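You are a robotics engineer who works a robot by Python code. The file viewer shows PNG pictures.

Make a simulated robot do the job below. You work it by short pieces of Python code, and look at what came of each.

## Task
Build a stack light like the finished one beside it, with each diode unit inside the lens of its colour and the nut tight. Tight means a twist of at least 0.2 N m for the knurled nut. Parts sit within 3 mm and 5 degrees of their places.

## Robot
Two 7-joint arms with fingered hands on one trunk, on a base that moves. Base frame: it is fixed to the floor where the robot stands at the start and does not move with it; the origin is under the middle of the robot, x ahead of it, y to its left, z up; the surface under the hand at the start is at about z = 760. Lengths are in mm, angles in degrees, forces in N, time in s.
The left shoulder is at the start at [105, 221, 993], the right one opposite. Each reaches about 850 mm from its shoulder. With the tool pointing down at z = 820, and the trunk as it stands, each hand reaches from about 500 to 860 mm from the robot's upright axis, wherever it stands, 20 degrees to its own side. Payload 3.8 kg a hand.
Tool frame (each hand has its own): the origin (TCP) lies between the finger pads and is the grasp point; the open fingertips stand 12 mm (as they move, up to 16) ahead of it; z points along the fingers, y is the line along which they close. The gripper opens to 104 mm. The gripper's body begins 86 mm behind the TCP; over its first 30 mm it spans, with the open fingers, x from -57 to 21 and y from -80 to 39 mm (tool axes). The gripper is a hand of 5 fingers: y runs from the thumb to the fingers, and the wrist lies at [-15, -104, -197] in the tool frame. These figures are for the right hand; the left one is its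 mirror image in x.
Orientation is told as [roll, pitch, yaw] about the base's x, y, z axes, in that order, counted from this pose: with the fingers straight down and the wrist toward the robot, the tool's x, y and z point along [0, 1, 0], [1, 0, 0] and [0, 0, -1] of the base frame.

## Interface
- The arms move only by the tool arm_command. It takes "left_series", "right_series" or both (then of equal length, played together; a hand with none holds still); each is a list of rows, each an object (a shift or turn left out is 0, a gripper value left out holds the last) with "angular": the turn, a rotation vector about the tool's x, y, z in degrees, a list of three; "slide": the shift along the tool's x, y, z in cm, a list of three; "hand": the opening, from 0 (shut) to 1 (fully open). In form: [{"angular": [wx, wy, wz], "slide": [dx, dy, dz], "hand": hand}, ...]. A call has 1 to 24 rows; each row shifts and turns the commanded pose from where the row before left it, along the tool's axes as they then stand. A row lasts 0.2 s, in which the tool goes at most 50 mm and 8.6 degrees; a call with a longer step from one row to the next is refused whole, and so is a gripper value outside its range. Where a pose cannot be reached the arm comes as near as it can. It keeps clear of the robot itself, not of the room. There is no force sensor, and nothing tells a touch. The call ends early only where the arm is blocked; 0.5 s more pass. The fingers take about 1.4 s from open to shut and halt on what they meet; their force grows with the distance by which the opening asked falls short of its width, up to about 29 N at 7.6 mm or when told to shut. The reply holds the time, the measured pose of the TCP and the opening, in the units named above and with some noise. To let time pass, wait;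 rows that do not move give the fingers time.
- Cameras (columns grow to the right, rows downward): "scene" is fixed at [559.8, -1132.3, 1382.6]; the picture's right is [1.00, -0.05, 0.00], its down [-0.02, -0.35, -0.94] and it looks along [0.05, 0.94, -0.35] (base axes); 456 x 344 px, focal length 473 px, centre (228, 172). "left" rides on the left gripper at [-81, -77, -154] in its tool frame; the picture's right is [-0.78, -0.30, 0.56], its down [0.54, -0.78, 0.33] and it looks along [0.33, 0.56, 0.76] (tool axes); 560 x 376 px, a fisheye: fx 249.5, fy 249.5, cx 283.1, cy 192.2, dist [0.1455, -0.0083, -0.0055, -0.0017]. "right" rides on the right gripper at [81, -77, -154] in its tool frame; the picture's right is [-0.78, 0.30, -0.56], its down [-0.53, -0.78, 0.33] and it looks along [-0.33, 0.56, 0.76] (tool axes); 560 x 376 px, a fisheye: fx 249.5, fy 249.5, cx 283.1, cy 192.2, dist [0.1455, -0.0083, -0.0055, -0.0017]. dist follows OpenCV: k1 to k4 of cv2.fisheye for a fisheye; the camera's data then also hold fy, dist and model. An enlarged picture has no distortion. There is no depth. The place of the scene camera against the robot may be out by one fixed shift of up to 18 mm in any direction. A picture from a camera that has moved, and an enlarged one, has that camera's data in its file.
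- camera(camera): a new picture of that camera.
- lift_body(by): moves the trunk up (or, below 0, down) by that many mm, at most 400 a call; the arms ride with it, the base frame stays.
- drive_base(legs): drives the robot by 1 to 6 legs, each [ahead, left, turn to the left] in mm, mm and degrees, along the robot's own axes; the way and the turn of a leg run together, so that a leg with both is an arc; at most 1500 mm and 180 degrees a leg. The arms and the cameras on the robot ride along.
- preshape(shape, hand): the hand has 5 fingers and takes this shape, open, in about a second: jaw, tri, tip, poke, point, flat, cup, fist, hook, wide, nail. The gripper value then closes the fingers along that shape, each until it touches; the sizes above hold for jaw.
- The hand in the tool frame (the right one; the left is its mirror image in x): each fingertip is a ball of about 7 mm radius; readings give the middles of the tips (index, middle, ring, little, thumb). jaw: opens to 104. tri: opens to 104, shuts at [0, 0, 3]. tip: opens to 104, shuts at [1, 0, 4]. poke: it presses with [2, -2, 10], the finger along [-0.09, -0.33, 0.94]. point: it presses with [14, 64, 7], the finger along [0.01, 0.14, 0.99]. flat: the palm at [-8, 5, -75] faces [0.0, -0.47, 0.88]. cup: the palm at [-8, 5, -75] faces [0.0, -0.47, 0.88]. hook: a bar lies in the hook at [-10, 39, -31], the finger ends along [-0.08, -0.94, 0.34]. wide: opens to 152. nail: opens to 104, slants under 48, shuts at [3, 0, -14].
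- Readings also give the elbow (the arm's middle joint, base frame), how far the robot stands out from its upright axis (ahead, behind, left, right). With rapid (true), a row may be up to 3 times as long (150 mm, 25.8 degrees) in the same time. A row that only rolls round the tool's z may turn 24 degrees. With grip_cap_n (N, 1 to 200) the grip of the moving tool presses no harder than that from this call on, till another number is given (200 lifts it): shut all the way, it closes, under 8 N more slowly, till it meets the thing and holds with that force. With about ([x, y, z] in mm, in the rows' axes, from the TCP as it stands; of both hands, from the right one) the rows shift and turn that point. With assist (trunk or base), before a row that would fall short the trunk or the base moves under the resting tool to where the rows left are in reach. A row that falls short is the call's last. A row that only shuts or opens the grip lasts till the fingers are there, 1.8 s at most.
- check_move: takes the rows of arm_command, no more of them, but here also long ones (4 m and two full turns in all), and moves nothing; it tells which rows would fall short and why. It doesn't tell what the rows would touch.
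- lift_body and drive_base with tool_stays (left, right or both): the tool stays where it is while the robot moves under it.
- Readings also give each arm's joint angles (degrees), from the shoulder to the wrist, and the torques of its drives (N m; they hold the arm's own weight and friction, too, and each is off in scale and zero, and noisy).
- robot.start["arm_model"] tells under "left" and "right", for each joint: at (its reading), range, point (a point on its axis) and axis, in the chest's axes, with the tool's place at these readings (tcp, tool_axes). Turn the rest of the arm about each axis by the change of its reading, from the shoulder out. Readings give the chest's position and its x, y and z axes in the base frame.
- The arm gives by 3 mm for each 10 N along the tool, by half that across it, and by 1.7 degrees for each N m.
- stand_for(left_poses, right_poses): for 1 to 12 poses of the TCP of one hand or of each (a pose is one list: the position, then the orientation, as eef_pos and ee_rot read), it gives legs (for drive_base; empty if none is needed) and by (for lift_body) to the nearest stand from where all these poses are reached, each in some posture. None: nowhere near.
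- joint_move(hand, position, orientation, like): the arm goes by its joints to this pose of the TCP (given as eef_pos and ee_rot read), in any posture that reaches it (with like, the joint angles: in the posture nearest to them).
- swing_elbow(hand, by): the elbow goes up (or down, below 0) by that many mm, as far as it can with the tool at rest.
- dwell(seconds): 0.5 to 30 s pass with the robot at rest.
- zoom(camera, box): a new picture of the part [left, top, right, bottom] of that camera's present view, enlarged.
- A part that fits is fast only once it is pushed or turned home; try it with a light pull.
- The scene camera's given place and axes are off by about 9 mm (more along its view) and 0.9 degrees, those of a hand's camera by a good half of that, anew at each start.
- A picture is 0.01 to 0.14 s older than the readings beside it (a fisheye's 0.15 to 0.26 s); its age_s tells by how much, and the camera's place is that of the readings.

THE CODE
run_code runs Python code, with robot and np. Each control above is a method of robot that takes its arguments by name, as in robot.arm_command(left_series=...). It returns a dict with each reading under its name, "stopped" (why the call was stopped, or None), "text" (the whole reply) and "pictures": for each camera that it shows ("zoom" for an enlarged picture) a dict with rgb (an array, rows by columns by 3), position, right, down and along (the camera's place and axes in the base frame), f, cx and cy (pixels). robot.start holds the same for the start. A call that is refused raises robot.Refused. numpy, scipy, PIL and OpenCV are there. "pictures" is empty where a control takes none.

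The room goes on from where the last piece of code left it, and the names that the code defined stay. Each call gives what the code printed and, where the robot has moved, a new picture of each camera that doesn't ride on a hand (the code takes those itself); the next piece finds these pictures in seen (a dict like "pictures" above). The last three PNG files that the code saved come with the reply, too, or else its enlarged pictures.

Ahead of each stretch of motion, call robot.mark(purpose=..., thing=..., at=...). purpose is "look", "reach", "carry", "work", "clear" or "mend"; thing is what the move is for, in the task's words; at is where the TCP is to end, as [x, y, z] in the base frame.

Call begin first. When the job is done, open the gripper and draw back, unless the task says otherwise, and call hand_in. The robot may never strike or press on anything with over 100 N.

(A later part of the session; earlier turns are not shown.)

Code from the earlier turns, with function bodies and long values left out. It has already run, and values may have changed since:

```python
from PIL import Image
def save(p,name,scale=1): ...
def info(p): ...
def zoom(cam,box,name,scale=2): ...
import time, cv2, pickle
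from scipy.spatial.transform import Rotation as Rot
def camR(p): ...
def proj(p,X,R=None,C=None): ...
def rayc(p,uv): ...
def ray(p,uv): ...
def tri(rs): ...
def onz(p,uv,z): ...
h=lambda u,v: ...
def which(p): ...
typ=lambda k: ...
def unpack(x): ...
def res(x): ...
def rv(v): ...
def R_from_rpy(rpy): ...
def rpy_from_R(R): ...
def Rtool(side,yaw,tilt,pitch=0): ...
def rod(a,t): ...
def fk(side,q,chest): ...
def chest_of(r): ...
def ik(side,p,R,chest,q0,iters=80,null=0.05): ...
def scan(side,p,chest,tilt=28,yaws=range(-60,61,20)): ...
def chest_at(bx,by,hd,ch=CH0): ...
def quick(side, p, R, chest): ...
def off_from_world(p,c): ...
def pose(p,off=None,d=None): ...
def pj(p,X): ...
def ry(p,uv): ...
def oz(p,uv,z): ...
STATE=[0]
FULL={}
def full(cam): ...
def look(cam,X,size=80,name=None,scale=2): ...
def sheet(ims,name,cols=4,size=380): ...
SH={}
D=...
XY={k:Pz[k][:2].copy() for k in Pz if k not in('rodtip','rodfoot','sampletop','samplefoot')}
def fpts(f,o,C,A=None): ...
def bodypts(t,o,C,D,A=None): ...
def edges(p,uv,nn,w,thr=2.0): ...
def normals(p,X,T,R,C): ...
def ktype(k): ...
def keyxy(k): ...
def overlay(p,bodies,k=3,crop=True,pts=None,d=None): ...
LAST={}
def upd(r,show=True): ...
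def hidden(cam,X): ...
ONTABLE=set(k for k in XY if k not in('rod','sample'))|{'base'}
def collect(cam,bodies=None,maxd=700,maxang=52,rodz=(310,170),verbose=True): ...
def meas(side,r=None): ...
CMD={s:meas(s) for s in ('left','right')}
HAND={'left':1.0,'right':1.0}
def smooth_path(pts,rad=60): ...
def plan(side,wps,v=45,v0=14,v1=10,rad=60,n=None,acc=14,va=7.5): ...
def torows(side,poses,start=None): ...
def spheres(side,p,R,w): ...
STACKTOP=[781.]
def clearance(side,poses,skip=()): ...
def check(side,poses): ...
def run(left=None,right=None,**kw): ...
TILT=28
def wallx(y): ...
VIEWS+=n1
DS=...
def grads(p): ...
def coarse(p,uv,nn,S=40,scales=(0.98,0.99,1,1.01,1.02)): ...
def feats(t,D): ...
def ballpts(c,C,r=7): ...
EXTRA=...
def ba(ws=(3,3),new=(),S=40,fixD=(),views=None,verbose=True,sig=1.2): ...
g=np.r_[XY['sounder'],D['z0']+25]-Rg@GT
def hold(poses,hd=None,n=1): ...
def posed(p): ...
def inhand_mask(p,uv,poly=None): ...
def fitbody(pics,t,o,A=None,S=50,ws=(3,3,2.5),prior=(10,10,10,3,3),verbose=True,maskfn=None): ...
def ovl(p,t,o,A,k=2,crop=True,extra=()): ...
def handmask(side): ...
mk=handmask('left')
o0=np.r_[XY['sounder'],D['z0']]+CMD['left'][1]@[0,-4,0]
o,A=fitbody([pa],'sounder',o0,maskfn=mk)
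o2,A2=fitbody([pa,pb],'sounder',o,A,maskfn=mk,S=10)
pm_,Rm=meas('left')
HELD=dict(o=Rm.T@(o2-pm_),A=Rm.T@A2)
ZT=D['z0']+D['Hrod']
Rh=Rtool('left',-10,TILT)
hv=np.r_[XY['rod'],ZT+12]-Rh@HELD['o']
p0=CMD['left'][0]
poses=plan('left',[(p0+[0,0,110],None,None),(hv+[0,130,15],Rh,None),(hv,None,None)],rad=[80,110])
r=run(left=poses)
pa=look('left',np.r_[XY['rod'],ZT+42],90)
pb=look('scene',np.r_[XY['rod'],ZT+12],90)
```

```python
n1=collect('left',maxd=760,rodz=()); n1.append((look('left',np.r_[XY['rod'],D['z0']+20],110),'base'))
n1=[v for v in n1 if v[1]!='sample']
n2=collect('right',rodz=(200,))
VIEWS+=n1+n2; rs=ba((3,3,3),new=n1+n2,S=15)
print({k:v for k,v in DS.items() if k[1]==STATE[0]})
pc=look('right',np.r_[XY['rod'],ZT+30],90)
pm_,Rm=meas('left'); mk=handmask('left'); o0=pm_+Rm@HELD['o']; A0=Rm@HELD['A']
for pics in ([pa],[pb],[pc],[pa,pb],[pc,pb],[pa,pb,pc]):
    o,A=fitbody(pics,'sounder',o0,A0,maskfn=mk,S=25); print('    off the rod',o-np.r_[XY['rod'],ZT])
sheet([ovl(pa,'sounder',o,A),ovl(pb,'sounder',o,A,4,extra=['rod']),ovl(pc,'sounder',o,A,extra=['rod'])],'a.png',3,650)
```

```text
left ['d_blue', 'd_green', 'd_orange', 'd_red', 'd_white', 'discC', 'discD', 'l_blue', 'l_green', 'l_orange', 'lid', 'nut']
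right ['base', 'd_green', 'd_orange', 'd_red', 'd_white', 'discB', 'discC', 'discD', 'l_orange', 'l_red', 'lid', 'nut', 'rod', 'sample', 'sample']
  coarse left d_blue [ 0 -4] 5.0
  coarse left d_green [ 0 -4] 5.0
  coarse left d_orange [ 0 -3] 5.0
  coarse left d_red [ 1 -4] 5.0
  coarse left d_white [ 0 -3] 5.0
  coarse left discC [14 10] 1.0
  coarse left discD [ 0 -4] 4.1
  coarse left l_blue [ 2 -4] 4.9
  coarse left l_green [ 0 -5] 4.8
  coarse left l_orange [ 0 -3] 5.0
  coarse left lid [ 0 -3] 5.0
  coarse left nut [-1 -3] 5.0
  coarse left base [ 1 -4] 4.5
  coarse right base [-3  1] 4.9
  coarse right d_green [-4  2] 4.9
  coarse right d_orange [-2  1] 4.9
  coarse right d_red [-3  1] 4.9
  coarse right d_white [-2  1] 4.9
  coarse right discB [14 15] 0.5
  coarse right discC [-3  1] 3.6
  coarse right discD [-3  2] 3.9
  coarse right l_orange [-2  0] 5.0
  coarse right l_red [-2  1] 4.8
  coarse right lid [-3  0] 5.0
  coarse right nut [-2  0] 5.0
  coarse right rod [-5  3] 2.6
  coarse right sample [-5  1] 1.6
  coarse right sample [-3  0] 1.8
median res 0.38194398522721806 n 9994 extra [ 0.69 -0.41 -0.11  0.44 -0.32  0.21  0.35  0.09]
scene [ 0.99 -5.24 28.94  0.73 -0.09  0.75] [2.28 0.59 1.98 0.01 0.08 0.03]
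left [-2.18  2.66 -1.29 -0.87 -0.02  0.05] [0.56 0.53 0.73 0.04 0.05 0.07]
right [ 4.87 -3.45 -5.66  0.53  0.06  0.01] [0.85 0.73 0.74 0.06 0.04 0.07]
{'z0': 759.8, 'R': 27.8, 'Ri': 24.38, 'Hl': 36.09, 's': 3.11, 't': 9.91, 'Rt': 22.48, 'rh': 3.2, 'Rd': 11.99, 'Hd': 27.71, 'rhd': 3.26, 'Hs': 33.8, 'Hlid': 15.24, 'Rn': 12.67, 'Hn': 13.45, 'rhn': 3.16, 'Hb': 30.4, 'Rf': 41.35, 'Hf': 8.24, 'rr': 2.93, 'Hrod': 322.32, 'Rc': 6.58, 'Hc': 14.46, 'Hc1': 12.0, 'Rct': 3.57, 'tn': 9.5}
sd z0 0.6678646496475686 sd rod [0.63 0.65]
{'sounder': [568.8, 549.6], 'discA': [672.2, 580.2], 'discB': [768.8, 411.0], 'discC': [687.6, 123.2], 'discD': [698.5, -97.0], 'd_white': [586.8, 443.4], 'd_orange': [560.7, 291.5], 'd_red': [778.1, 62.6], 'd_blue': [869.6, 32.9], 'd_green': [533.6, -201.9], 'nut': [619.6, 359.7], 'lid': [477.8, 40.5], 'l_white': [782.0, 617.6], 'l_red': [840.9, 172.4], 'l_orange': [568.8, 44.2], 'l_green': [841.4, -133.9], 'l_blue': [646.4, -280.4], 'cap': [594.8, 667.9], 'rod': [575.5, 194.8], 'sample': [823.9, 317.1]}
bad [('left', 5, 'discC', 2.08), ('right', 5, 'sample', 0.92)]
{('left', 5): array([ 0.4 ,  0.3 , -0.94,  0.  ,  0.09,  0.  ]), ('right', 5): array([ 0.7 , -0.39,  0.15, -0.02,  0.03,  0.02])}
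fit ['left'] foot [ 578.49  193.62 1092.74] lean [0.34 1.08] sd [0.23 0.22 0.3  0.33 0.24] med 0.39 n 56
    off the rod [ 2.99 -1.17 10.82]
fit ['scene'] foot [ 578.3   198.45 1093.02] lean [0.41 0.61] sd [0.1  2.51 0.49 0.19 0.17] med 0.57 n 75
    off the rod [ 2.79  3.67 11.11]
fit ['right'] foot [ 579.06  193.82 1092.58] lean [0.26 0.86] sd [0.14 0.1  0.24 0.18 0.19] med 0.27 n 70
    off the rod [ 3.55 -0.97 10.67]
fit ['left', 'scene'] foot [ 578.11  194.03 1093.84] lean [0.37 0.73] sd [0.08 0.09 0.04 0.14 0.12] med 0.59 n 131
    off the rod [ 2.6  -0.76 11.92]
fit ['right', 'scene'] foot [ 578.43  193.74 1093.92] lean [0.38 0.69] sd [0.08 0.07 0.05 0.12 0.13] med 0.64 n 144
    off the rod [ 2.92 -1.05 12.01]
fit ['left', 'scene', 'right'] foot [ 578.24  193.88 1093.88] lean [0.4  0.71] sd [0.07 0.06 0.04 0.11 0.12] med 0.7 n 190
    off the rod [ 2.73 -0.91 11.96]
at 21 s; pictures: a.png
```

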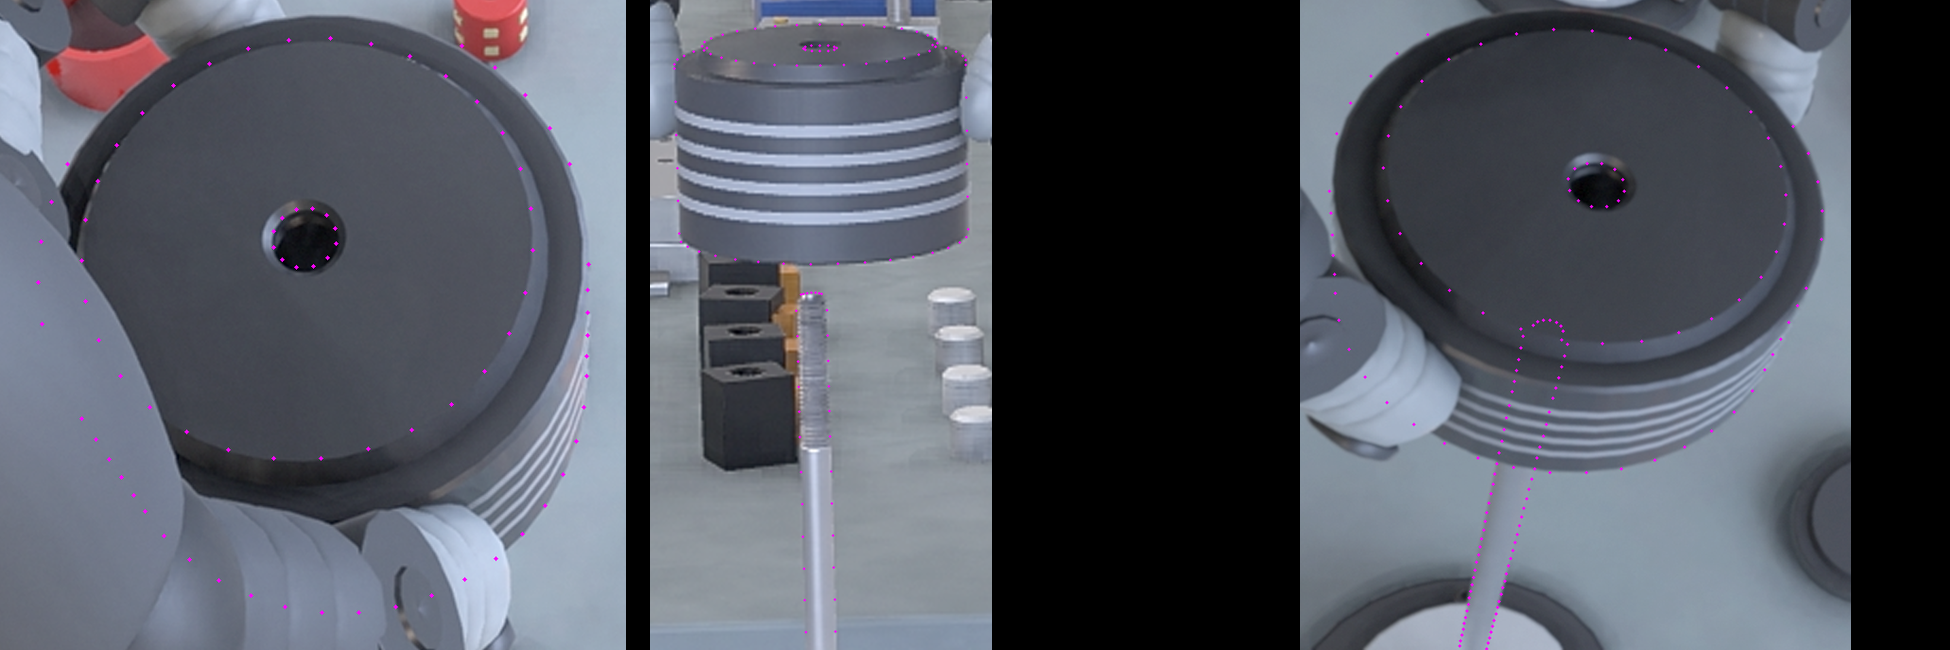

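```python
VIEWS=[(p,b) for p,b in VIEWS if (p['cam'],p['state'],b) not in [('left',5,'discC'),('right',5,'discB'),('right',5,'sample')]]
def locate(cam,V,S=15,verbose=True):
    key=(cam,STATE[0]); x=np.zeros(6); ps=np.array([0.7]*3+[0.06]*3); keep=[True]*len(V)
    for wi,w in enumerate((3,3,2.5)):
        E=[]
        for j,(p,b) in enumerate(V):
            R,C=pose(p,d=x); X,T=bodypts(typ(b),np.r_[XY[keyxy(b)],D['z0']],C,D); uv,nn=normals(p,X,T,R,C)
            if wi==0:
                uv,scv,sh=coarse(p,uv,nn,S,scales=(1,)); keep[j]=scv>2.3
            e,ok=edges(p,uv,nn,w); E.append((X,e,nn,ok&keep[j]))
        def res(x): return np.concatenate([((proj(p,X,*pose(p,d=x))-e)*nn).sum(1)[ok] for (p,b),(X,e,nn,ok) in zip(V,E)])
        r0=res(x)
        if len(r0)<10: print('locate: too few'); return
        J=np.array([(res(x+1e-3*np.eye(6)[i])-r0)/1e-3 for i in range(6)]).T
        for fs in ((8,4,2,1,1,1) if wi==0 else (1.5,1,1)):
            r=res(x); wt=1/(1+(r/fs)**2)/1.5**2; Hm=J.T@(J*wt[:,None])+np.diag(1/ps**2); x=x-np.linalg.solve(Hm,J.T@(wt*r)+x/ps**2)
    DS[key]=x
    if verbose: print('locate',cam,[b for (p,b),k in zip(V,keep) if k],x,'sd',np.sqrt(np.diag(np.linalg.inv(Hm)))[:3],'med',round(float(np.median(abs(r))),2))
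    return [v for v,k in zip(V,keep) if k]
def landmarks(cam,maxd=760):
    V=collect(cam,bodies=sorted(ONTABLE-{'base'}),maxd=maxd,rodz=(),verbose=False)
    p=look(cam,np.r_[XY['rod'],D['z0']+20],110)
    if p is not None and STACKTOP[0]<795: V.append((p,'base'))
    return V
def upright(A):
    z=A[:,2]; ax=np.cross(z,[0,0,1.]); return Rot.from_rotvec(ax).as_matrix()
def corrected(side,o,A,target,level=True):
    p,R=CMD[side]; Q=upright(A) if level else np.eye(3)
    return np.array(target)+Q@(p-o),Q@R
pt,Rt=corrected('left',o,A,np.r_[XY['rod'],ZT+3.5]); print(pt-CMD['left'][0])
r=run(left=plan('left',[(pt,Rt,None)],v=6,v0=6,v1=4))
locate('left',landmarks('left'))
pa=look('left',np.r_[XY['rod'],ZT+35],90); pb=look('scene',np.r_[XY['rod'],ZT+12],90)
o,A=fitbody([pa,pb],'sounder',np.r_[XY['rod'],ZT+3.5],maskfn=handmask('left'),S=25); print('    off the rod',o-np.r_[XY['rod'],ZT])
sheet([ovl(pa,'sounder',o,A),ovl(pb,'sounder',o,A,4,extra=['rod'])],'a.png',2,650)
```

```text
[-2.94  0.54 -8.44]
t=21.8 left at [ 576.5  194.8 1114.5] off [ 0.08 -0.98 -0.65] rot [-0.42 -0.26  0.1 ] open 48.4 tips [-1.0, 28.0, 4.4] [-1.1, -37.3, 3.3]
locate left ['d_blue', 'd_green', 'd_orange', 'd_red', 'd_white', 'discD', 'l_blue', 'l_green', 'l_orange', 'lid', 'nut', 'base'] [ 0.96  1.52  0.98 -0.04 -0.07 -0.09] sd [0.22 0.18 0.12] med 0.34
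fit ['left', 'scene'] foot [ 575.59  193.82 1085.84] lean [-0.15  0.34] sd [0.08 0.09 0.04 0.14 0.13] med 0.58 n 130
    off the rod [ 0.08 -0.97  3.92]
at 22 s; pictures: scene, a.png
```

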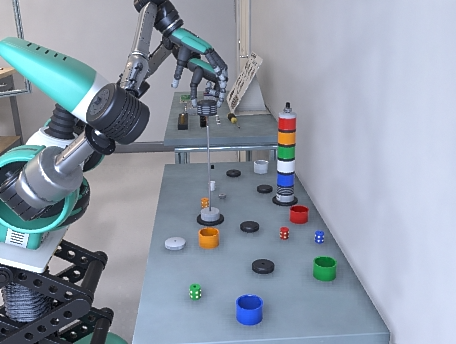

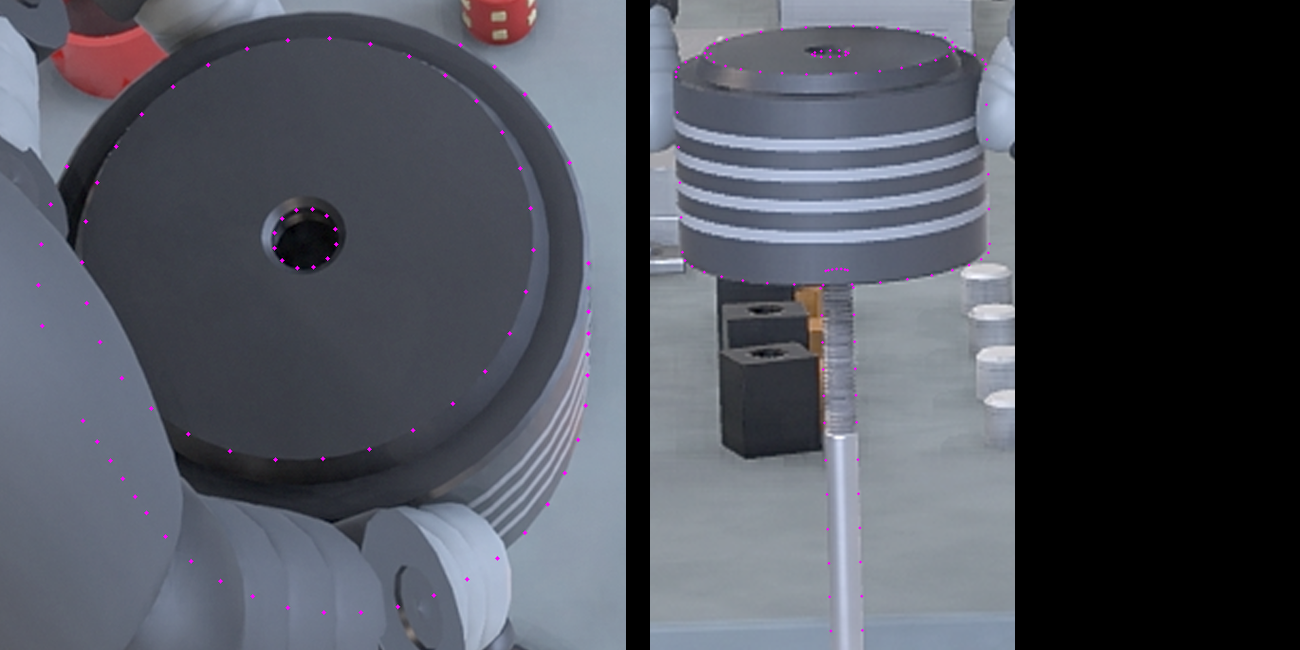

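```python
pt,Rt=corrected('left',o,A,np.r_[XY['rod'],ZT+2]); print(pt-CMD['left'][0])
poses=[(pt,Rt,0.0)]+[(pt-[0,0,z],Rt,0.0) for z in (2,4.5,8,13,20,28)]
r=run(left=poses); print(r['left_joint torques'])
locate('left',landmarks('left'))
pa=look('left',np.r_[XY['rod'],ZT+5],90); pb=look('scene',np.r_[XY['rod'],ZT-12],90)
o,A=fitbody([pa,pb],'sounder',np.r_[XY['rod'],ZT-26],maskfn=handmask('left'),S=25); print('    off the rod',o-np.r_[XY['rod'],ZT])
sheet([ovl(pa,'sounder',o,A),ovl(pb,'sounder',o,A,4,extra=['rod'])],'a.png',2,650)
```

```text
[-0.    0.8  -1.92]
t=23.6 left at [ 577.3  195.6 1087.7] off [ 0.88 -0.98  2.46] rot [-0.16  0.09  0.2 ] open 49.1 tips [-1.0, 28.0, 4.4] [-2.7, -37.0, 2.8]
[10.47, -3.32, 6.5, -3.36, -0.39, 0.74, 0.16]
locate left ['d_blue', 'd_green', 'd_orange', 'd_red', 'd_white', 'discD', 'l_blue', 'l_green', 'l_orange', 'lid', 'nut', 'base'] [ 0.46  1.92  3.46  0.05 -0.12 -0.06] sd [0.2  0.17 0.11] med 0.34
fit ['left', 'scene'] foot [ 576.11  195.34 1058.13] lean [0.11 0.52] sd [0.12 0.12 0.06 0.18 0.18] med 1.03 n 109
    off the rod [  0.6    0.55 -23.78]
at 24 s; pictures: scene, a.png
```

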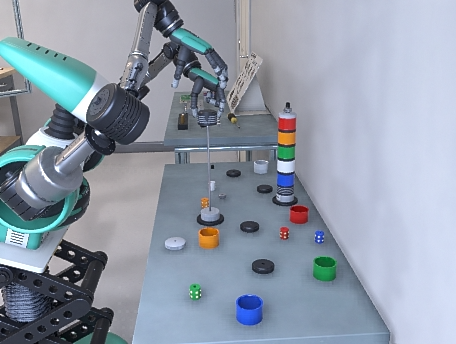

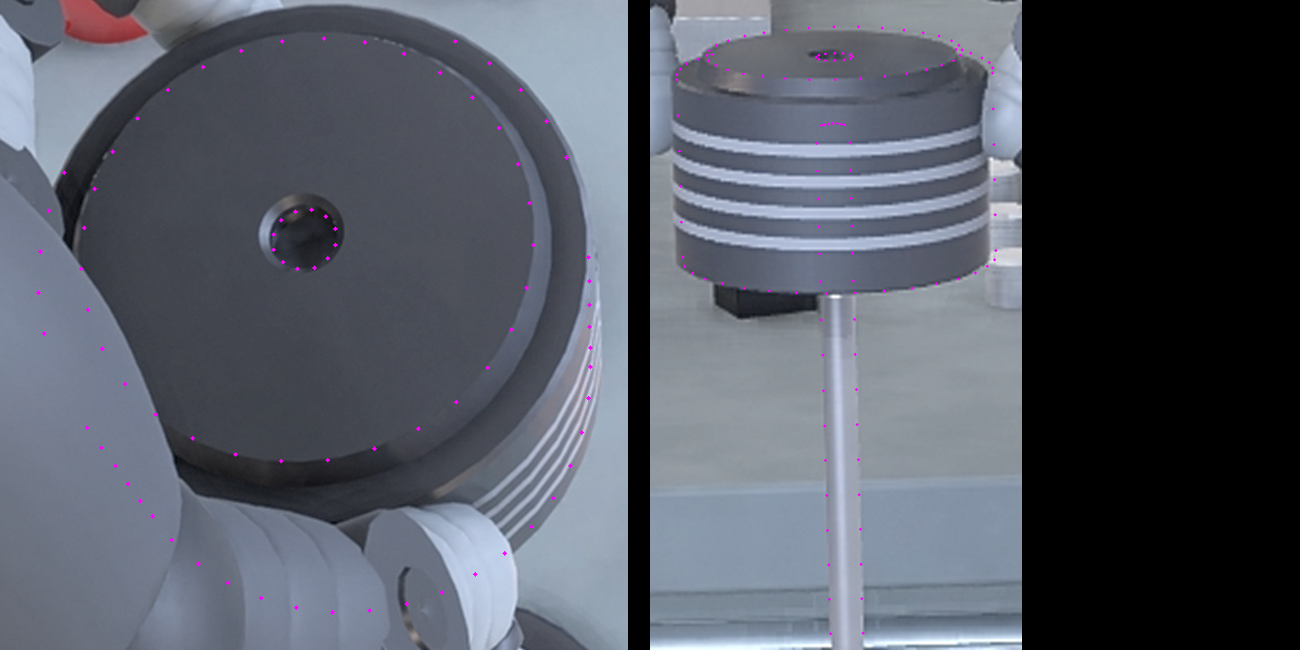

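```python
seat=D['z0']+D['Hb']; pt2=pt+[-0.4,0,seat-(ZT+2)-0.5]
poses=hold(plan('left',[(pt2+[0,0,12],None,None),(pt2,None,None,5)],v=28,v0=10,v1=4,acc=7,rad=0.1)); clearance('left',poses); print([round(p[0][2]) for p in poses])
r=run(left=poses); print(r['left_joint torques'])
pa=look('left',np.r_[XY['rod'],seat+30],100); pb=look('scene',np.r_[XY['rod'],seat+20],90)
o,A=fitbody([pb],'sounder',np.r_[XY['rod'],seat],maskfn=handmask('left'),S=25,prior=(1,.3,10,1,1)); print('    off the seat',o-np.r_[XY['rod'],seat])
sheet([ovl(pa,'sounder',o,A,crop=False),ovl(pb,'sounder',o,A,4,crop=False)],'a.png',2,850)
```

```text
left 16 rows; joint margin 14 ; near: {'rod': (7, 0), 'stack': (26, 14)} q [104.  71. -84. 130.  71. -49.  65.]
[1076, 1061, 1040, 1014, 988, 961, 935, 908, 882, 859, 843, 833, 828, 823, 819, 819]
t=26.9 left at [576.9 196.4 820.1] off [ 0.88 -0.18  1.07] rot [-0.16  0.09  0.1 ] open 48.4 tips [-1.6, 28.4, 3.6] [-0.9, -35.6, 2.9]
[9.68, -0.46, 6.58, -0.54, -0.44, 0.48, 0.06]
fit ['scene'] foot [575.2  194.8  792.65] lean [0.44 0.47] sd [0.11 0.3  0.15 0.2  0.21] med 0.52 n 74
    off the seat [-0.31  0.01  2.45]
at 27 s; pictures: scene, a.png
```

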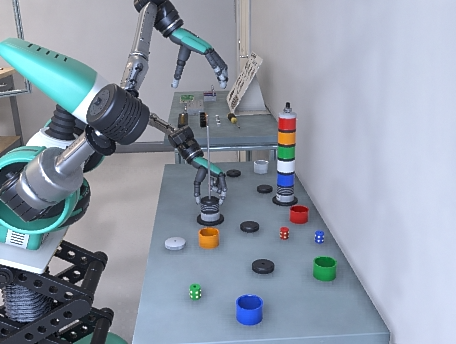

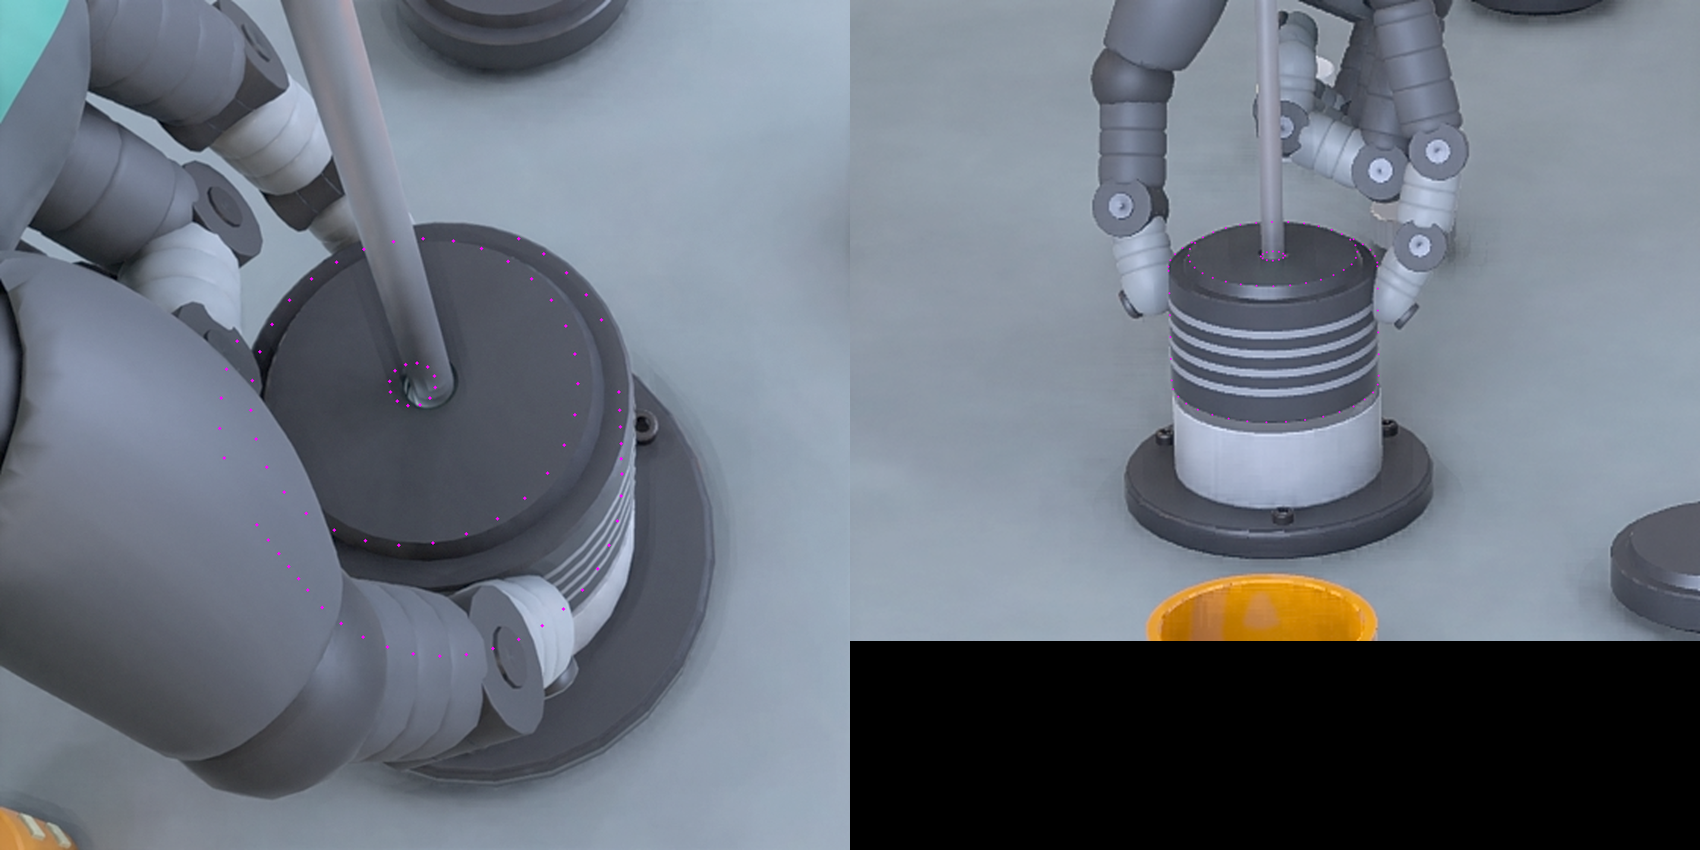

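```python
GH={'l':26,'disc':9.8,'d':19,'lid':9.5,'nut':9.5,'cap':8.5}
OPEN={'l':0.76,'disc':0.74,'lid':0.74,'d':0.44,'nut':0.44,'cap':0.32}
def GTf(side): return np.array([-0.5 if side=='left' else 0.5,-2,3.7])
def grasp_pose(side,k,yaw,tilt=TILT):
    R=Rtool(side,yaw,tilt); return np.r_[XY[k],D['z0']+GH[typ(k)]]-R@GTf(side),R
def away(side):
    z=CMD[side][1][:,2].copy(); z[2]=0; return -z/np.linalg.norm(z)
def shifted(side,fn):
    keep=(CMD[side],HAND[side])
    try: return fn()
    finally: CMD[side],HAND[side]=keep
def plan_after(side,pre,wps,**kw):
    keep=(CMD[side],HAND[side]); CMD[side]=pre[-1][:2]; HAND[side]=pre[-1][2]
    try: return pre+plan(side,wps,**kw)
    finally: CMD[side],HAND[side]=keep
p,R=CMD['left']; 
run(left=[(p-[0,0,1.5],R,0.0),(p-[0,0,2.6],R,0.0)])
p,R=CMD['left']; gw,Rw=grasp_pose('left','d_white',-10)
STACKTOP[0]=seat+37
poses=hold(plan_after('left',[(p,R,0.74)],[(p+away('left')*70+[0,0,45],None,0.74),(gw+[0,0,50],Rw,OPEN['d'])],rad=50)); clearance('left',poses)
robot.mark(purpose='clear',thing='sounder',at=(gw+[0,0,50]).tolist())
r=run(left=poses)
pb=look('scene',np.r_[XY['rod'],seat+20],90)
o,A=fitbody([pb],'sounder',np.r_[XY['rod'],seat],S=25,prior=(1,.3,10,1,1)); print('    off the seat',o-np.r_[XY['rod'],seat])
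W=[]
for key in [('left','d_blue'),('right','d_blue')]:
    p=SH[key]; X=np.array([[wallx(y)+dx,y,D['z0']] for y in range(-40,120,20) for dx in (-10,0,10)]); W.append(overlay(p,[],crop=False,pts=X,k=2))
sheet([ovl(pb,'sounder',o,A,4,crop=False)]+W,'a.png',3,650)
```

```text
t=27.8 left at [577.4 195.7 818.3] off [ 1.38 -0.88  1.87] rot [-0.16  0.09  0.2 ] open 48.4 tips [-1.6, 28.4, 3.6] [-0.9, -35.6, 2.9]
left 11 rows; joint margin 14 ; near: {'rod': (19, 0), 'stack': (7, 0), 'd_white': (35, 10)} q [110.  95. -89. 108. 116. -53.   4.]
t=31.5 left at [589.  445.6 832.9] off [-0.19  0.42  1.06] rot [-0.02 -0.1   0.2 ] open 42.3 tips [-0.1, 28.0, 4.1] [0.3, -29.9, 3.3]
fit ['scene'] foot [575.54 194.81 790.08] lean [0.   0.06] sd [0.11 0.3  0.15 0.2  0.21] med 0.49 n 81
    off the seat [ 0.03  0.02 -0.13]
at 32 s; pictures: scene, a.png
```

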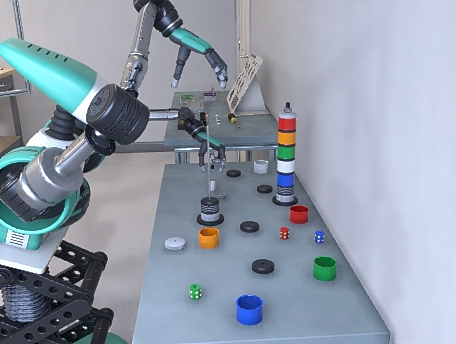

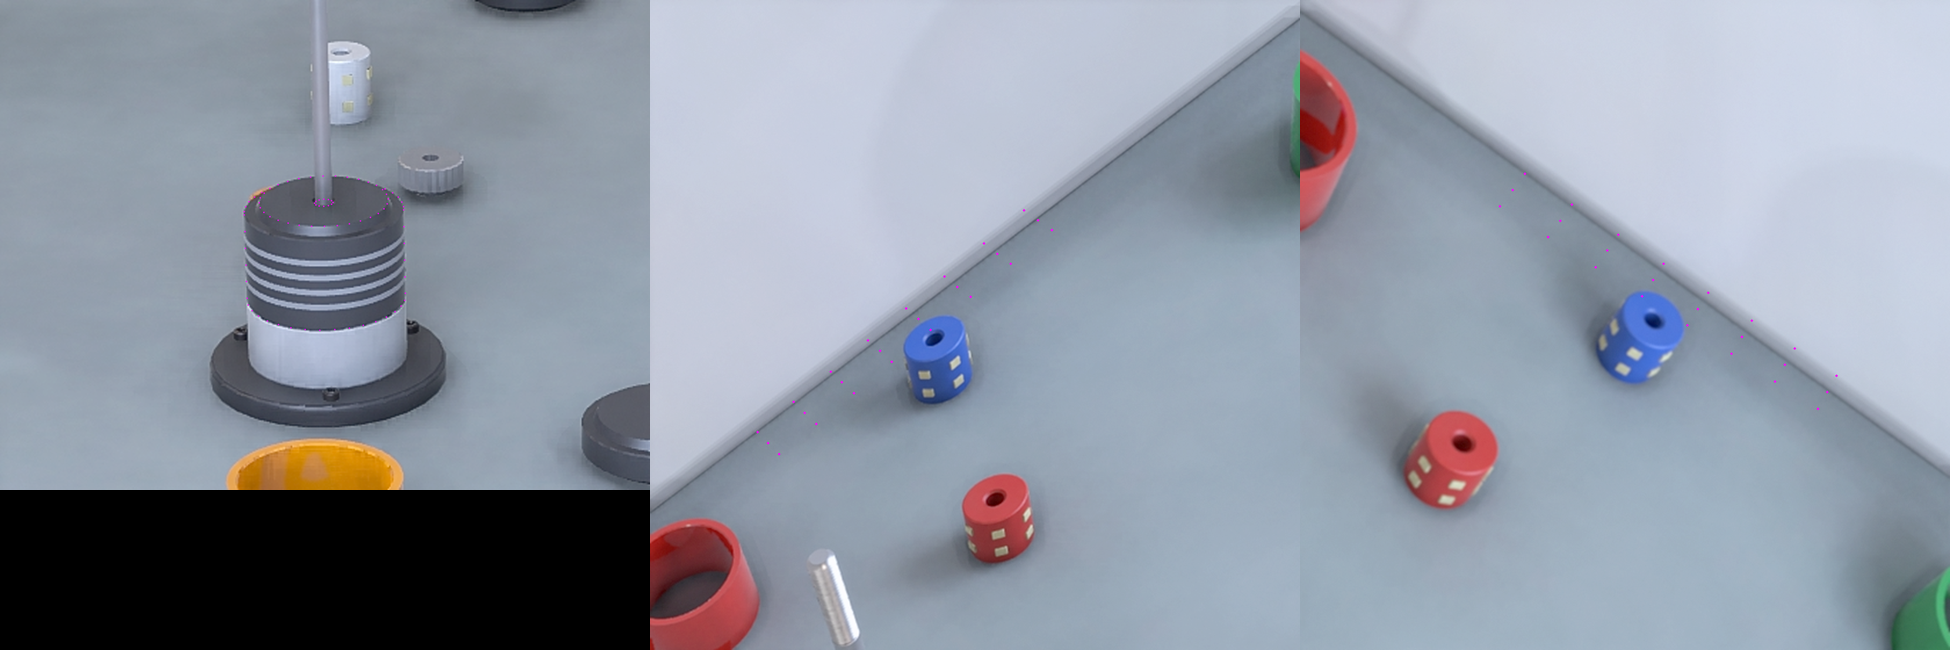

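```python
WALL=913.
for uv in [(700,300),(1040,30)]: pass
for yaw in (-20,-30,-40):
    gb,Rb=grasp_pose('right','d_blue',yaw); print(yaw,gb)
    poses=plan('right',[(gb+[-40,-10,190],Rb,0.5),(gb+[0,0,50],None,OPEN['d']),(gb,None,None)],rad=[100,20]); clearance('right',poses); check('right',poses)
```

```text
-20 [870.72  30.18 781.84]
right 15 rows; joint margin 3 ; near: {'table': (11, 14), 'wall': (-8, 14), 'd_blue': (6, 14)} q [ 107.   22.  -91.   59. -116.   46. -103.]
every row is in reach
right fingertips at the last pose, as now bent (base frame): [[927.0, 15.0, 782.0], [923.0, 1.0, 773.0], [917.0, -15.0, 769.0], [907.0, -35.0, 778.0], [815.0, 50.0, 780.0]]
-30 [870.23  30.02 781.84]
right 15 rows; joint margin 3 ; near: {'table': (11, 14), 'wall': (-3, 14), 'd_red': (38, 14), 'd_blue': (6, 14)} q [ 109.   20.  -96.   61. -122.   51.  -86.]
every row is in reach
right fingertips at the last pose, as now bent (base frame): [[923.0, 5.0, 782.0], [916.0, -8.0, 773.0], [908.0, -23.0, 768.0], [895.0, -41.0, 778.0], [819.0, 59.0, 780.0]]
-40 [869.72  29.96 781.84]
right 15 rows; joint margin 3 ; near: {'table': (11, 14), 'wall': (2, 13), 'd_red': (37, 14), 'd_blue': (6, 14)} q [ 111.   17. -100.   61. -125.   58.  -73.]
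every row is in reach
right fingertips at the last pose, as now bent (base frame): [[918.0, -4.0, 782.0], [909.0, -16.0, 773.0], [898.0, -29.0, 769.0], [882.0, -45.0, 778.0], [824.0, 67.0, 780.0]]
at 32 s; pictures: scene
```

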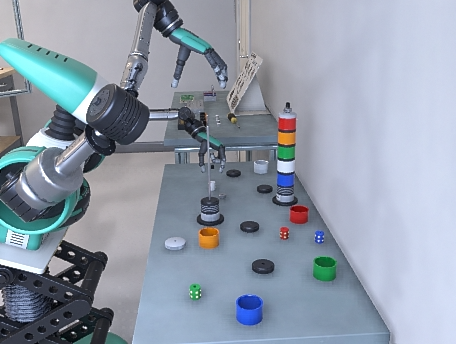

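```python
def spheres(side,p,R,w):
    a=w/2+7; S=np.array([(0,a,4,7.5),(2,a*.85+10,-14,8),(5,a*.55+23,-38,9),(12,28,-70,11),(0,-a,3,8),(0,-a*.8-12,-20,10),(0,-a*.4-28,-52,14),(0,-36,-85,20),(-9,-2,-46,9),(-25,-6,-52,9),(-38,-9,-56,9),(-9,10,-33,9),(-9,32,-38,10),(-27,28,-38,10),(-44,18,-45,10),(-15,15,-75,20),(-40,10,-75,18),(-15,-25,-112,34),(-15,-71,-153,45),(-15,-104,-197,55),(81,-77,-154,25)],float)
    if side=='left': S[:,0]*=-1
    return np.c_[p+S[:,:3]@R.T,S[:,3]]
gb,Rb=grasp_pose('right','d_blue',-40)
robot.mark(purpose='reach',thing='blue diode unit',at=gb.tolist())
r=upd(robot.preshape(shape='tip',hand='right')); print(r['right_fingertips'])
poses=hold(plan('right',[(gb+[-45,-10,190],Rb,0.5),(gb+[-6,0,50],None,OPEN['d'])],rad=100)); w=clearance('right',poses)
assert min(v[0] for v in w.values())>5
r=run(right=poses); print(r['text'])
save(full('right'),'r.png',2)
n2=landmarks('right',520); print([b for p,b in n2])
p=look('right',np.r_[XY['d_blue'],D['z0']+20],50)
if 'd_blue' not in [b for _,b in n2]: n2.append((p,'d_blue'))
sheet([overlay(p,[b]) for p,b in n2],'right.png',4,400)
```

```text
[[0.3, 58.1, 2.7], [-9.7, -3.8, -46.5], [-25.2, -7.2, -52.7], [-37.2, -9.1, -57.1], [-1.1, -59.4, 2.0]]
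right 15 rows; joint margin 3 ; near: {'wall': (18, 13), 'd_blue': (35, 13)} q [ 115.   19.  -98.   64. -122.   62.  -75.]
t=36.1 right at [862.7  27.6 829.3] off [-1.02 -2.36 -2.54] rot [-0.28 -0.02 -0.2 ] open 46.1 tips [0.5, 29.8, 4.0] [0.0, -30.9, 2.3]
time_s: 36.1
left_eef_pos: [588.8, 445.6, 832.7]
left_ee_rot: [-27.9, -0.1, -9.7]
left_opening: 44.4
left_shape: tip
left_fingertips: [[-0.7, 29.0, 3.8], [8.8, -3.9, -46.7], [25.2, -6.9, -55.2], [36.5, -8.4, -61.8], [0.3, -29.9, 3.3]]
left_joint angles: [120.1, 95.6, -97.6, 108.4, 114.8, -53.9, 4.9]
left_joint torques: [7.08, -2.5, 8.01, 0.67, 0.41, 0.75, 0.11]
left_elbow: [176.2, 610.7, 984.5]
right_eef_pos: [862.7, 27.6, 829.3]
right_ee_rot: [27.8, -0.2, -40.2]
right_opening: 46.1
right_shape: tip
right_fingertips: [[0.5, 29.8, 4.0], [-9.0, -3.6, -47.2], [-25.1, -6.6, -54.9], [-37.1, -8.2, -61.2], [0.0, -30.9, 2.3]]
right_joint angles: [112.9, 19.4, -93.6, 64.1, -125.6, 63.7, -76.1]
right_joint torques: [19.76, -0.98, 7.15, -0.66, -0.67, -0.45, -0.02]
right_elbow: [460.6, -194.3, 1002.2]
right joints allow a turn about the tool's z of: [40.0, -50.0]
trunk travel left (down, up): [-91.0, 365.0]
robot x, y, heading: [70.3, 98.5, -0.0]
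stands out: [833.0, 379.0, 572.0, 360.0]
chest position: [139.7, 96.0, 1002.3]
chest axes: [[0.9398, -0.0013, -0.3418], [0.0013, 1.0, -0.0001], [0.3418, -0.0004, 0.9398]]
['d_blue', 'l_red']
at 36 s; pictures: scene, r.png, right.png
```

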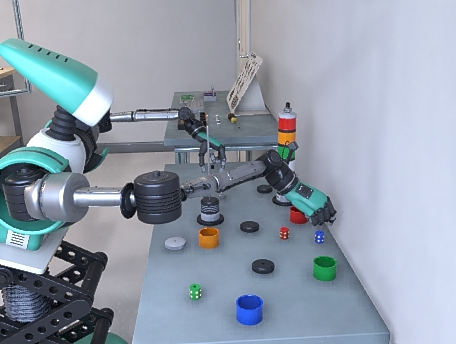

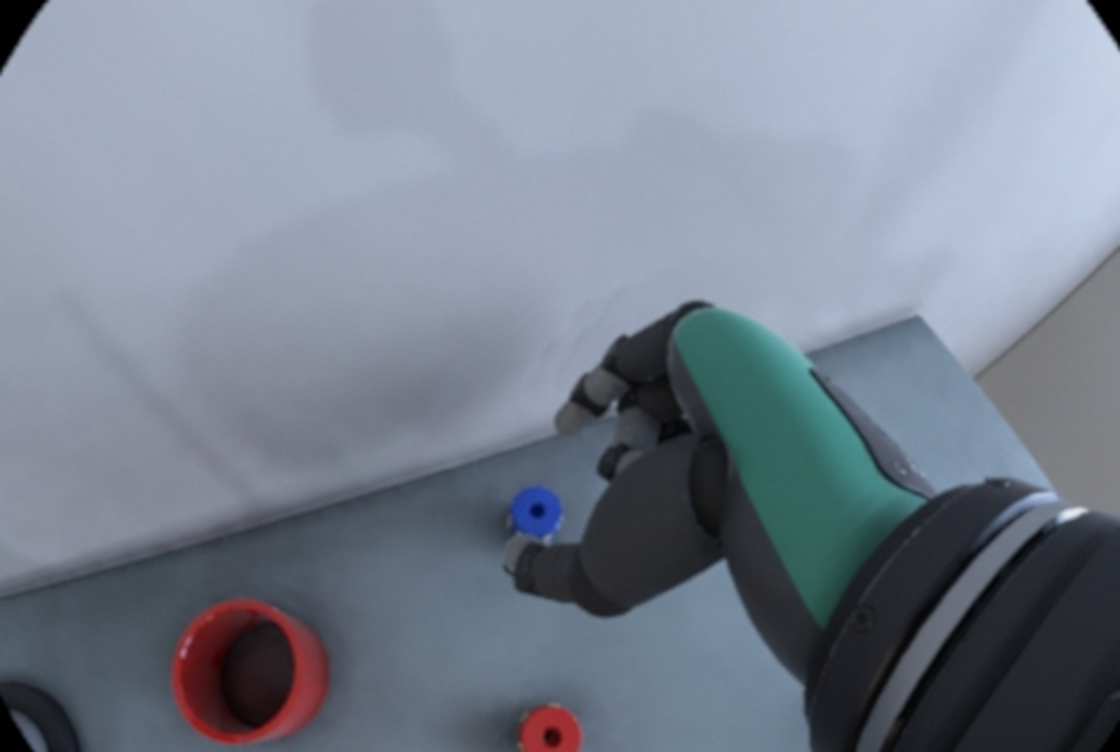

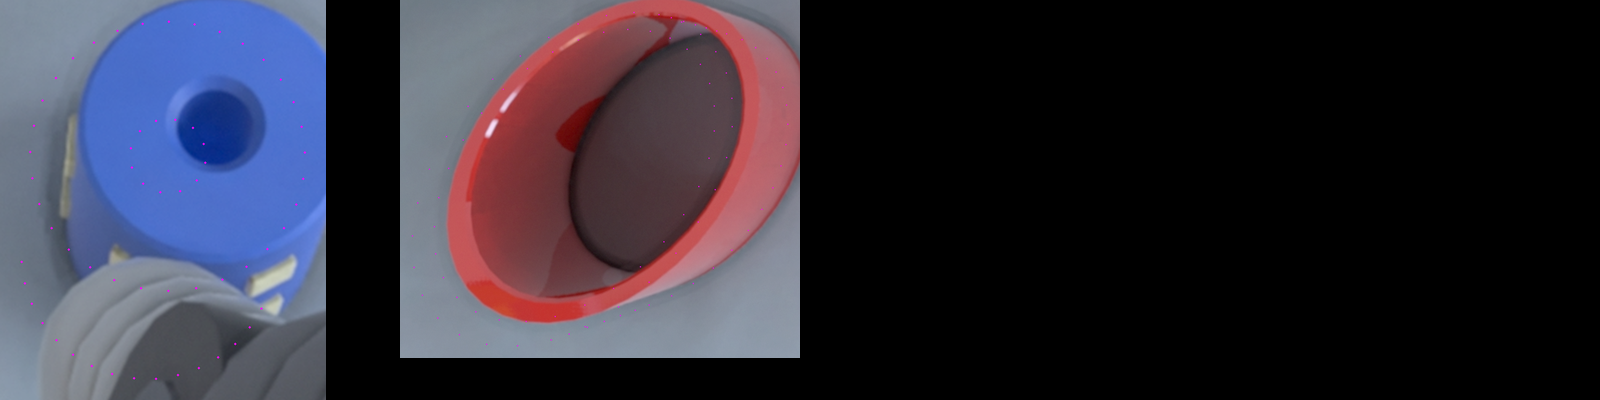

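```python
old=full('right'); FULL.pop('right'); nw=full('right'); print(old['position'],nw['position'],old['age_s'],nw['age_s'],np.abs(old['rgb'].astype(int)-nw['rgb']).mean())
p_,R_=meas('right'); print(R_.T@(np.array(nw['position'])-p_))
ims=[];PP=[]
for i in (0,4):
    c=p_+R_@np.array(LAST['right_fingertips'][i]); p=look('right',c,50); PP.append((p,c)); ims.append(overlay(p,[],crop=False,pts=ballpts(c,pose(p)[1]))); print(pj(p,c)/0.7)
p=look('scene',p_,150); PP.append((p,None)); tp=[p_+R_@np.array(LAST['right_fingertips'][i]) for i in (0,4)]; print(pj(p,np.array(tp))*3)
ims.append(overlay(p,[],crop=False,pts=np.vstack([ballpts(c,pose(p)[1]) for c in tp])))
sheet(ims[:2],'a.png',2,800); Image.fromarray(ims[2]).save('b.png')
```

```text
[ 805.    77.2 1001.8] [ 805.    77.2 1001.8] 0.189 0.189 15.216793313069909
[  81.14  -75.48 -152.53]
[[398.59 395.55]]
[[408.53 378.32]]
[[874.28 581.05]
 [500.5  475.31]]
at 36 s; pictures: a.png, b.png
```

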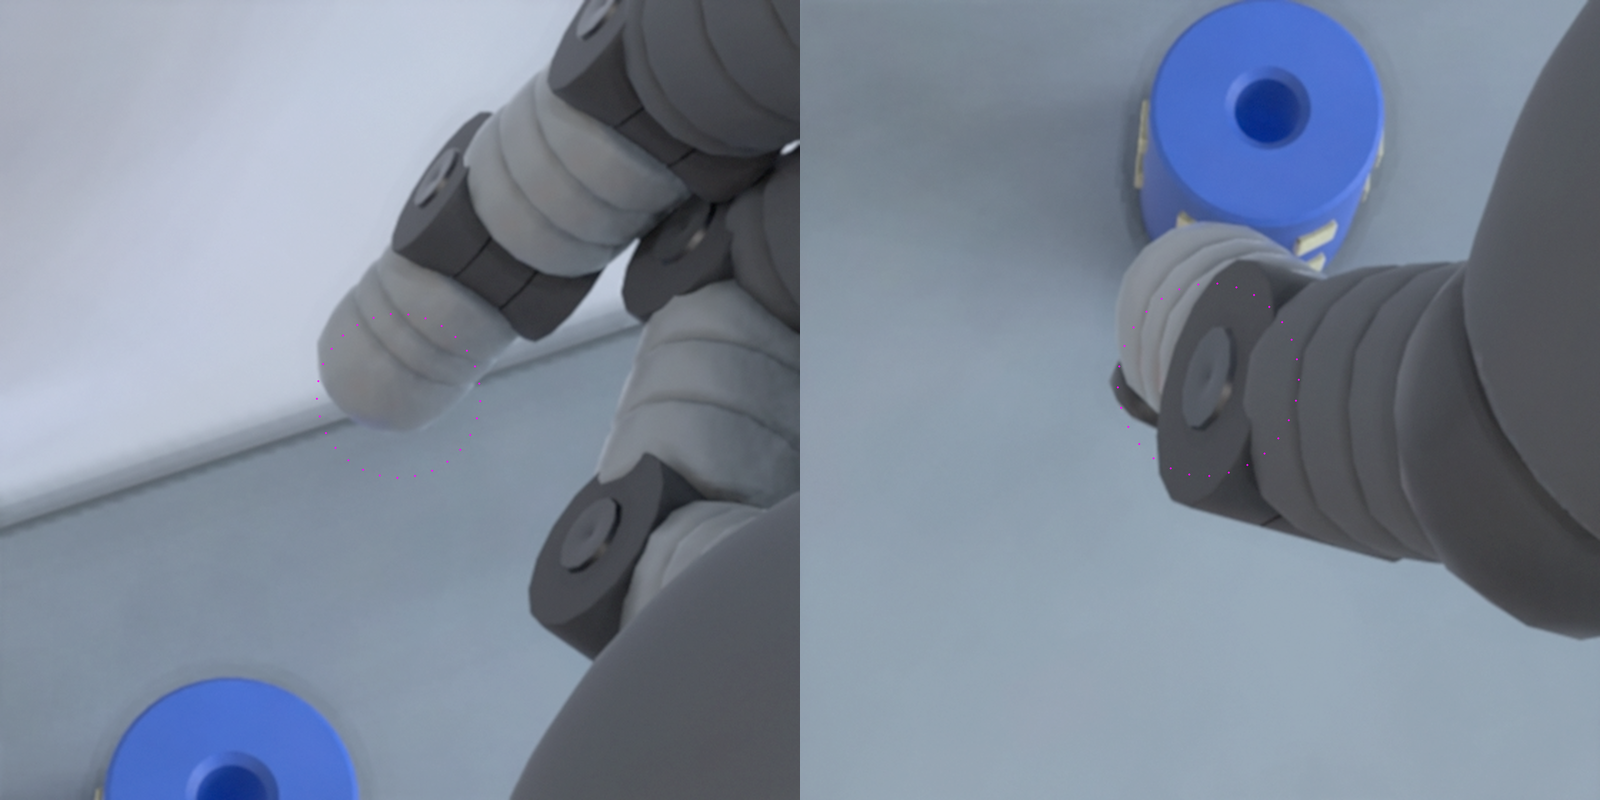

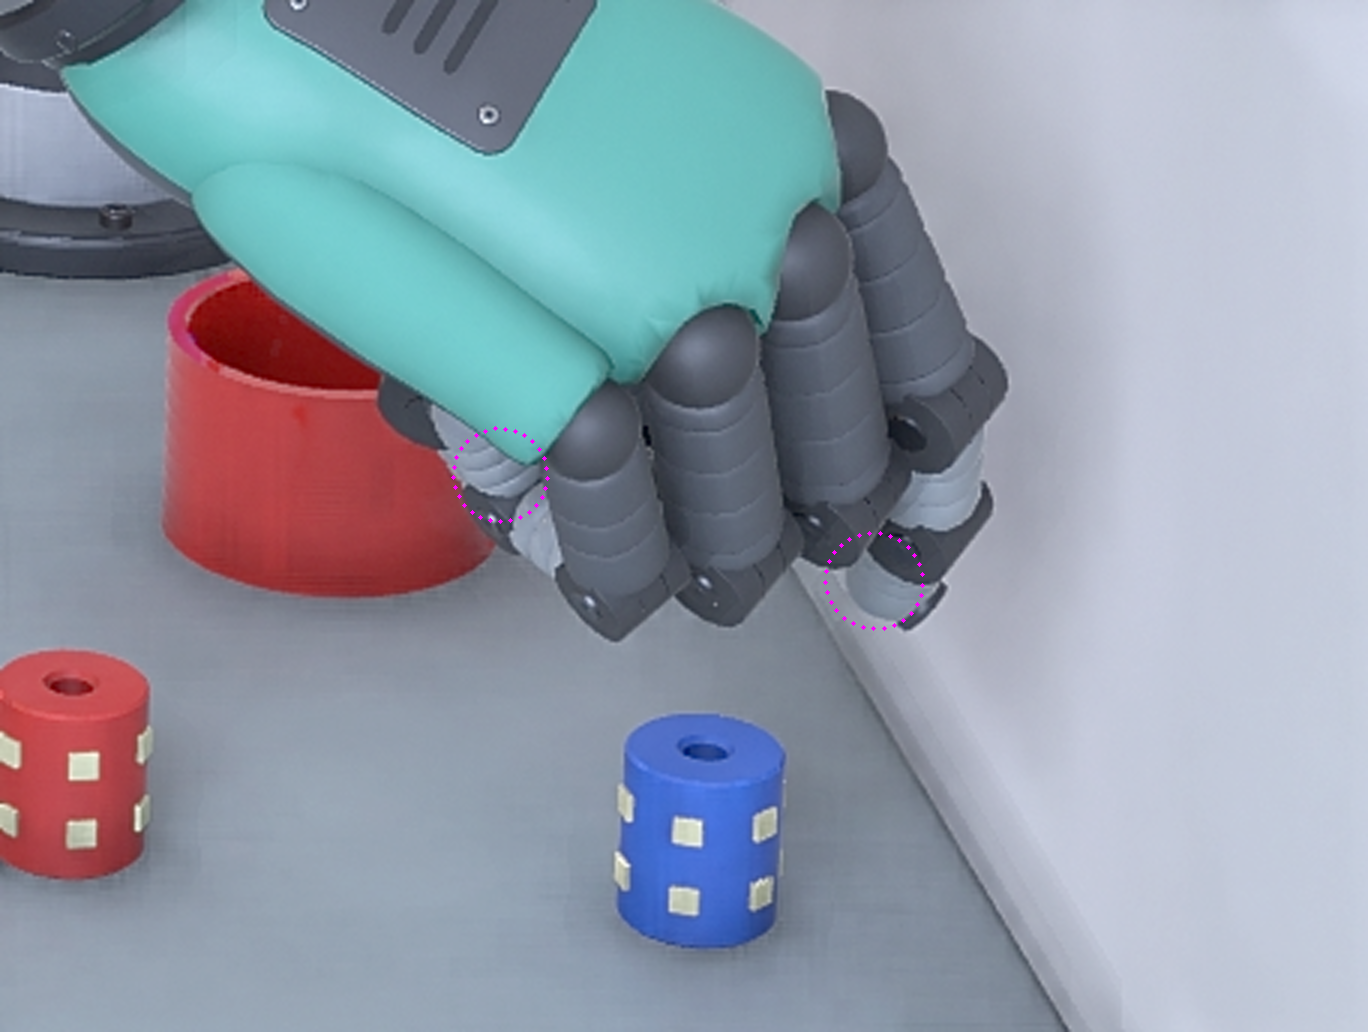

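```python
SP=0.9
n2b=landmarks('right',520); n2b.append((look('right',np.r_[XY['d_red'],D['z0']+20],50),'d_red'))
for (p,b),(q,_) in zip(n2,n2b): print(b,p['cx'],q['cx'],cv2.phaseCorrelate(p['rgb'].mean(2),q['rgb'].mean(2)))
n1=landmarks('left',520); print([b for p,b in n1])
# tips against the nominal mount of the camera, so that the noise of two readings does not enter
def tipobs(p,side,tip,uv,s_):
    R=camR(p); Rt_=meas(side)[1]; C=np.array(p['position']); X=C+Rt_@(np.array(tip)-[81 if side=='right' else -81,-77,-154]); return (p,X,np.array(uv),s_)
EX2=[tipobs(PP[0][0],'right',LAST['right_fingertips'][0],np.array([392,358])*.7,1.0),tipobs(PP[1][0],'right',LAST['right_fingertips'][4],np.array([415,325])*.7,1.3),(PP[2][0],tp[0],np.array([892,575])/3,1.4)]
EXTRA+=EX2
VIEWS+=n1+n2b; rs=ba((3,3,3),new=n1+n2b,S=60); print({k:v for k,v in DS.items()})
sheet([overlay(p,[b]) for p,b in n1+n2b],'right.png',5,360)
```

```text
d_blue 417.8 417.8 ((-0.010296894654231892, 0.008252527467334403), 1.06929817122693)
l_red 972.6 972.6 ((-0.0006681553672365226, 0.008104970279873669), 1.0557359671419295)
['d_orange', 'd_white', 'discB', 'discC', 'l_red', 'nut']
  coarse left d_orange [-2 -5] 5.0
  coarse left d_white [  5 -11] 3.3
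  coarse left discB [ 4 -2] 3.7
  coarse left discC [-2  0] 4.2
  coarse left l_red [0 3] 5.0
  coarse left nut [ 2 -5] 4.4
  coarse right d_blue [ 29 -17] 3.7
  coarse right l_red [ 30 -18] 4.2
Traceback (most recent call last):
  File "code32", line 11, in <module>
    VIEWS+=n1+n2b; rs=ba((3,3,3),new=n1+n2b,S=60); print({k:v for k,v in DS.items()})
                      ~~^^^^^^^^^^^^^^^^^^^^^^^^^
TypeError: 'NoneType' object is not subscriptable
at 36 s; pictures: 253_zoom.png, 254_zoom.png, 255_zoom.png
```

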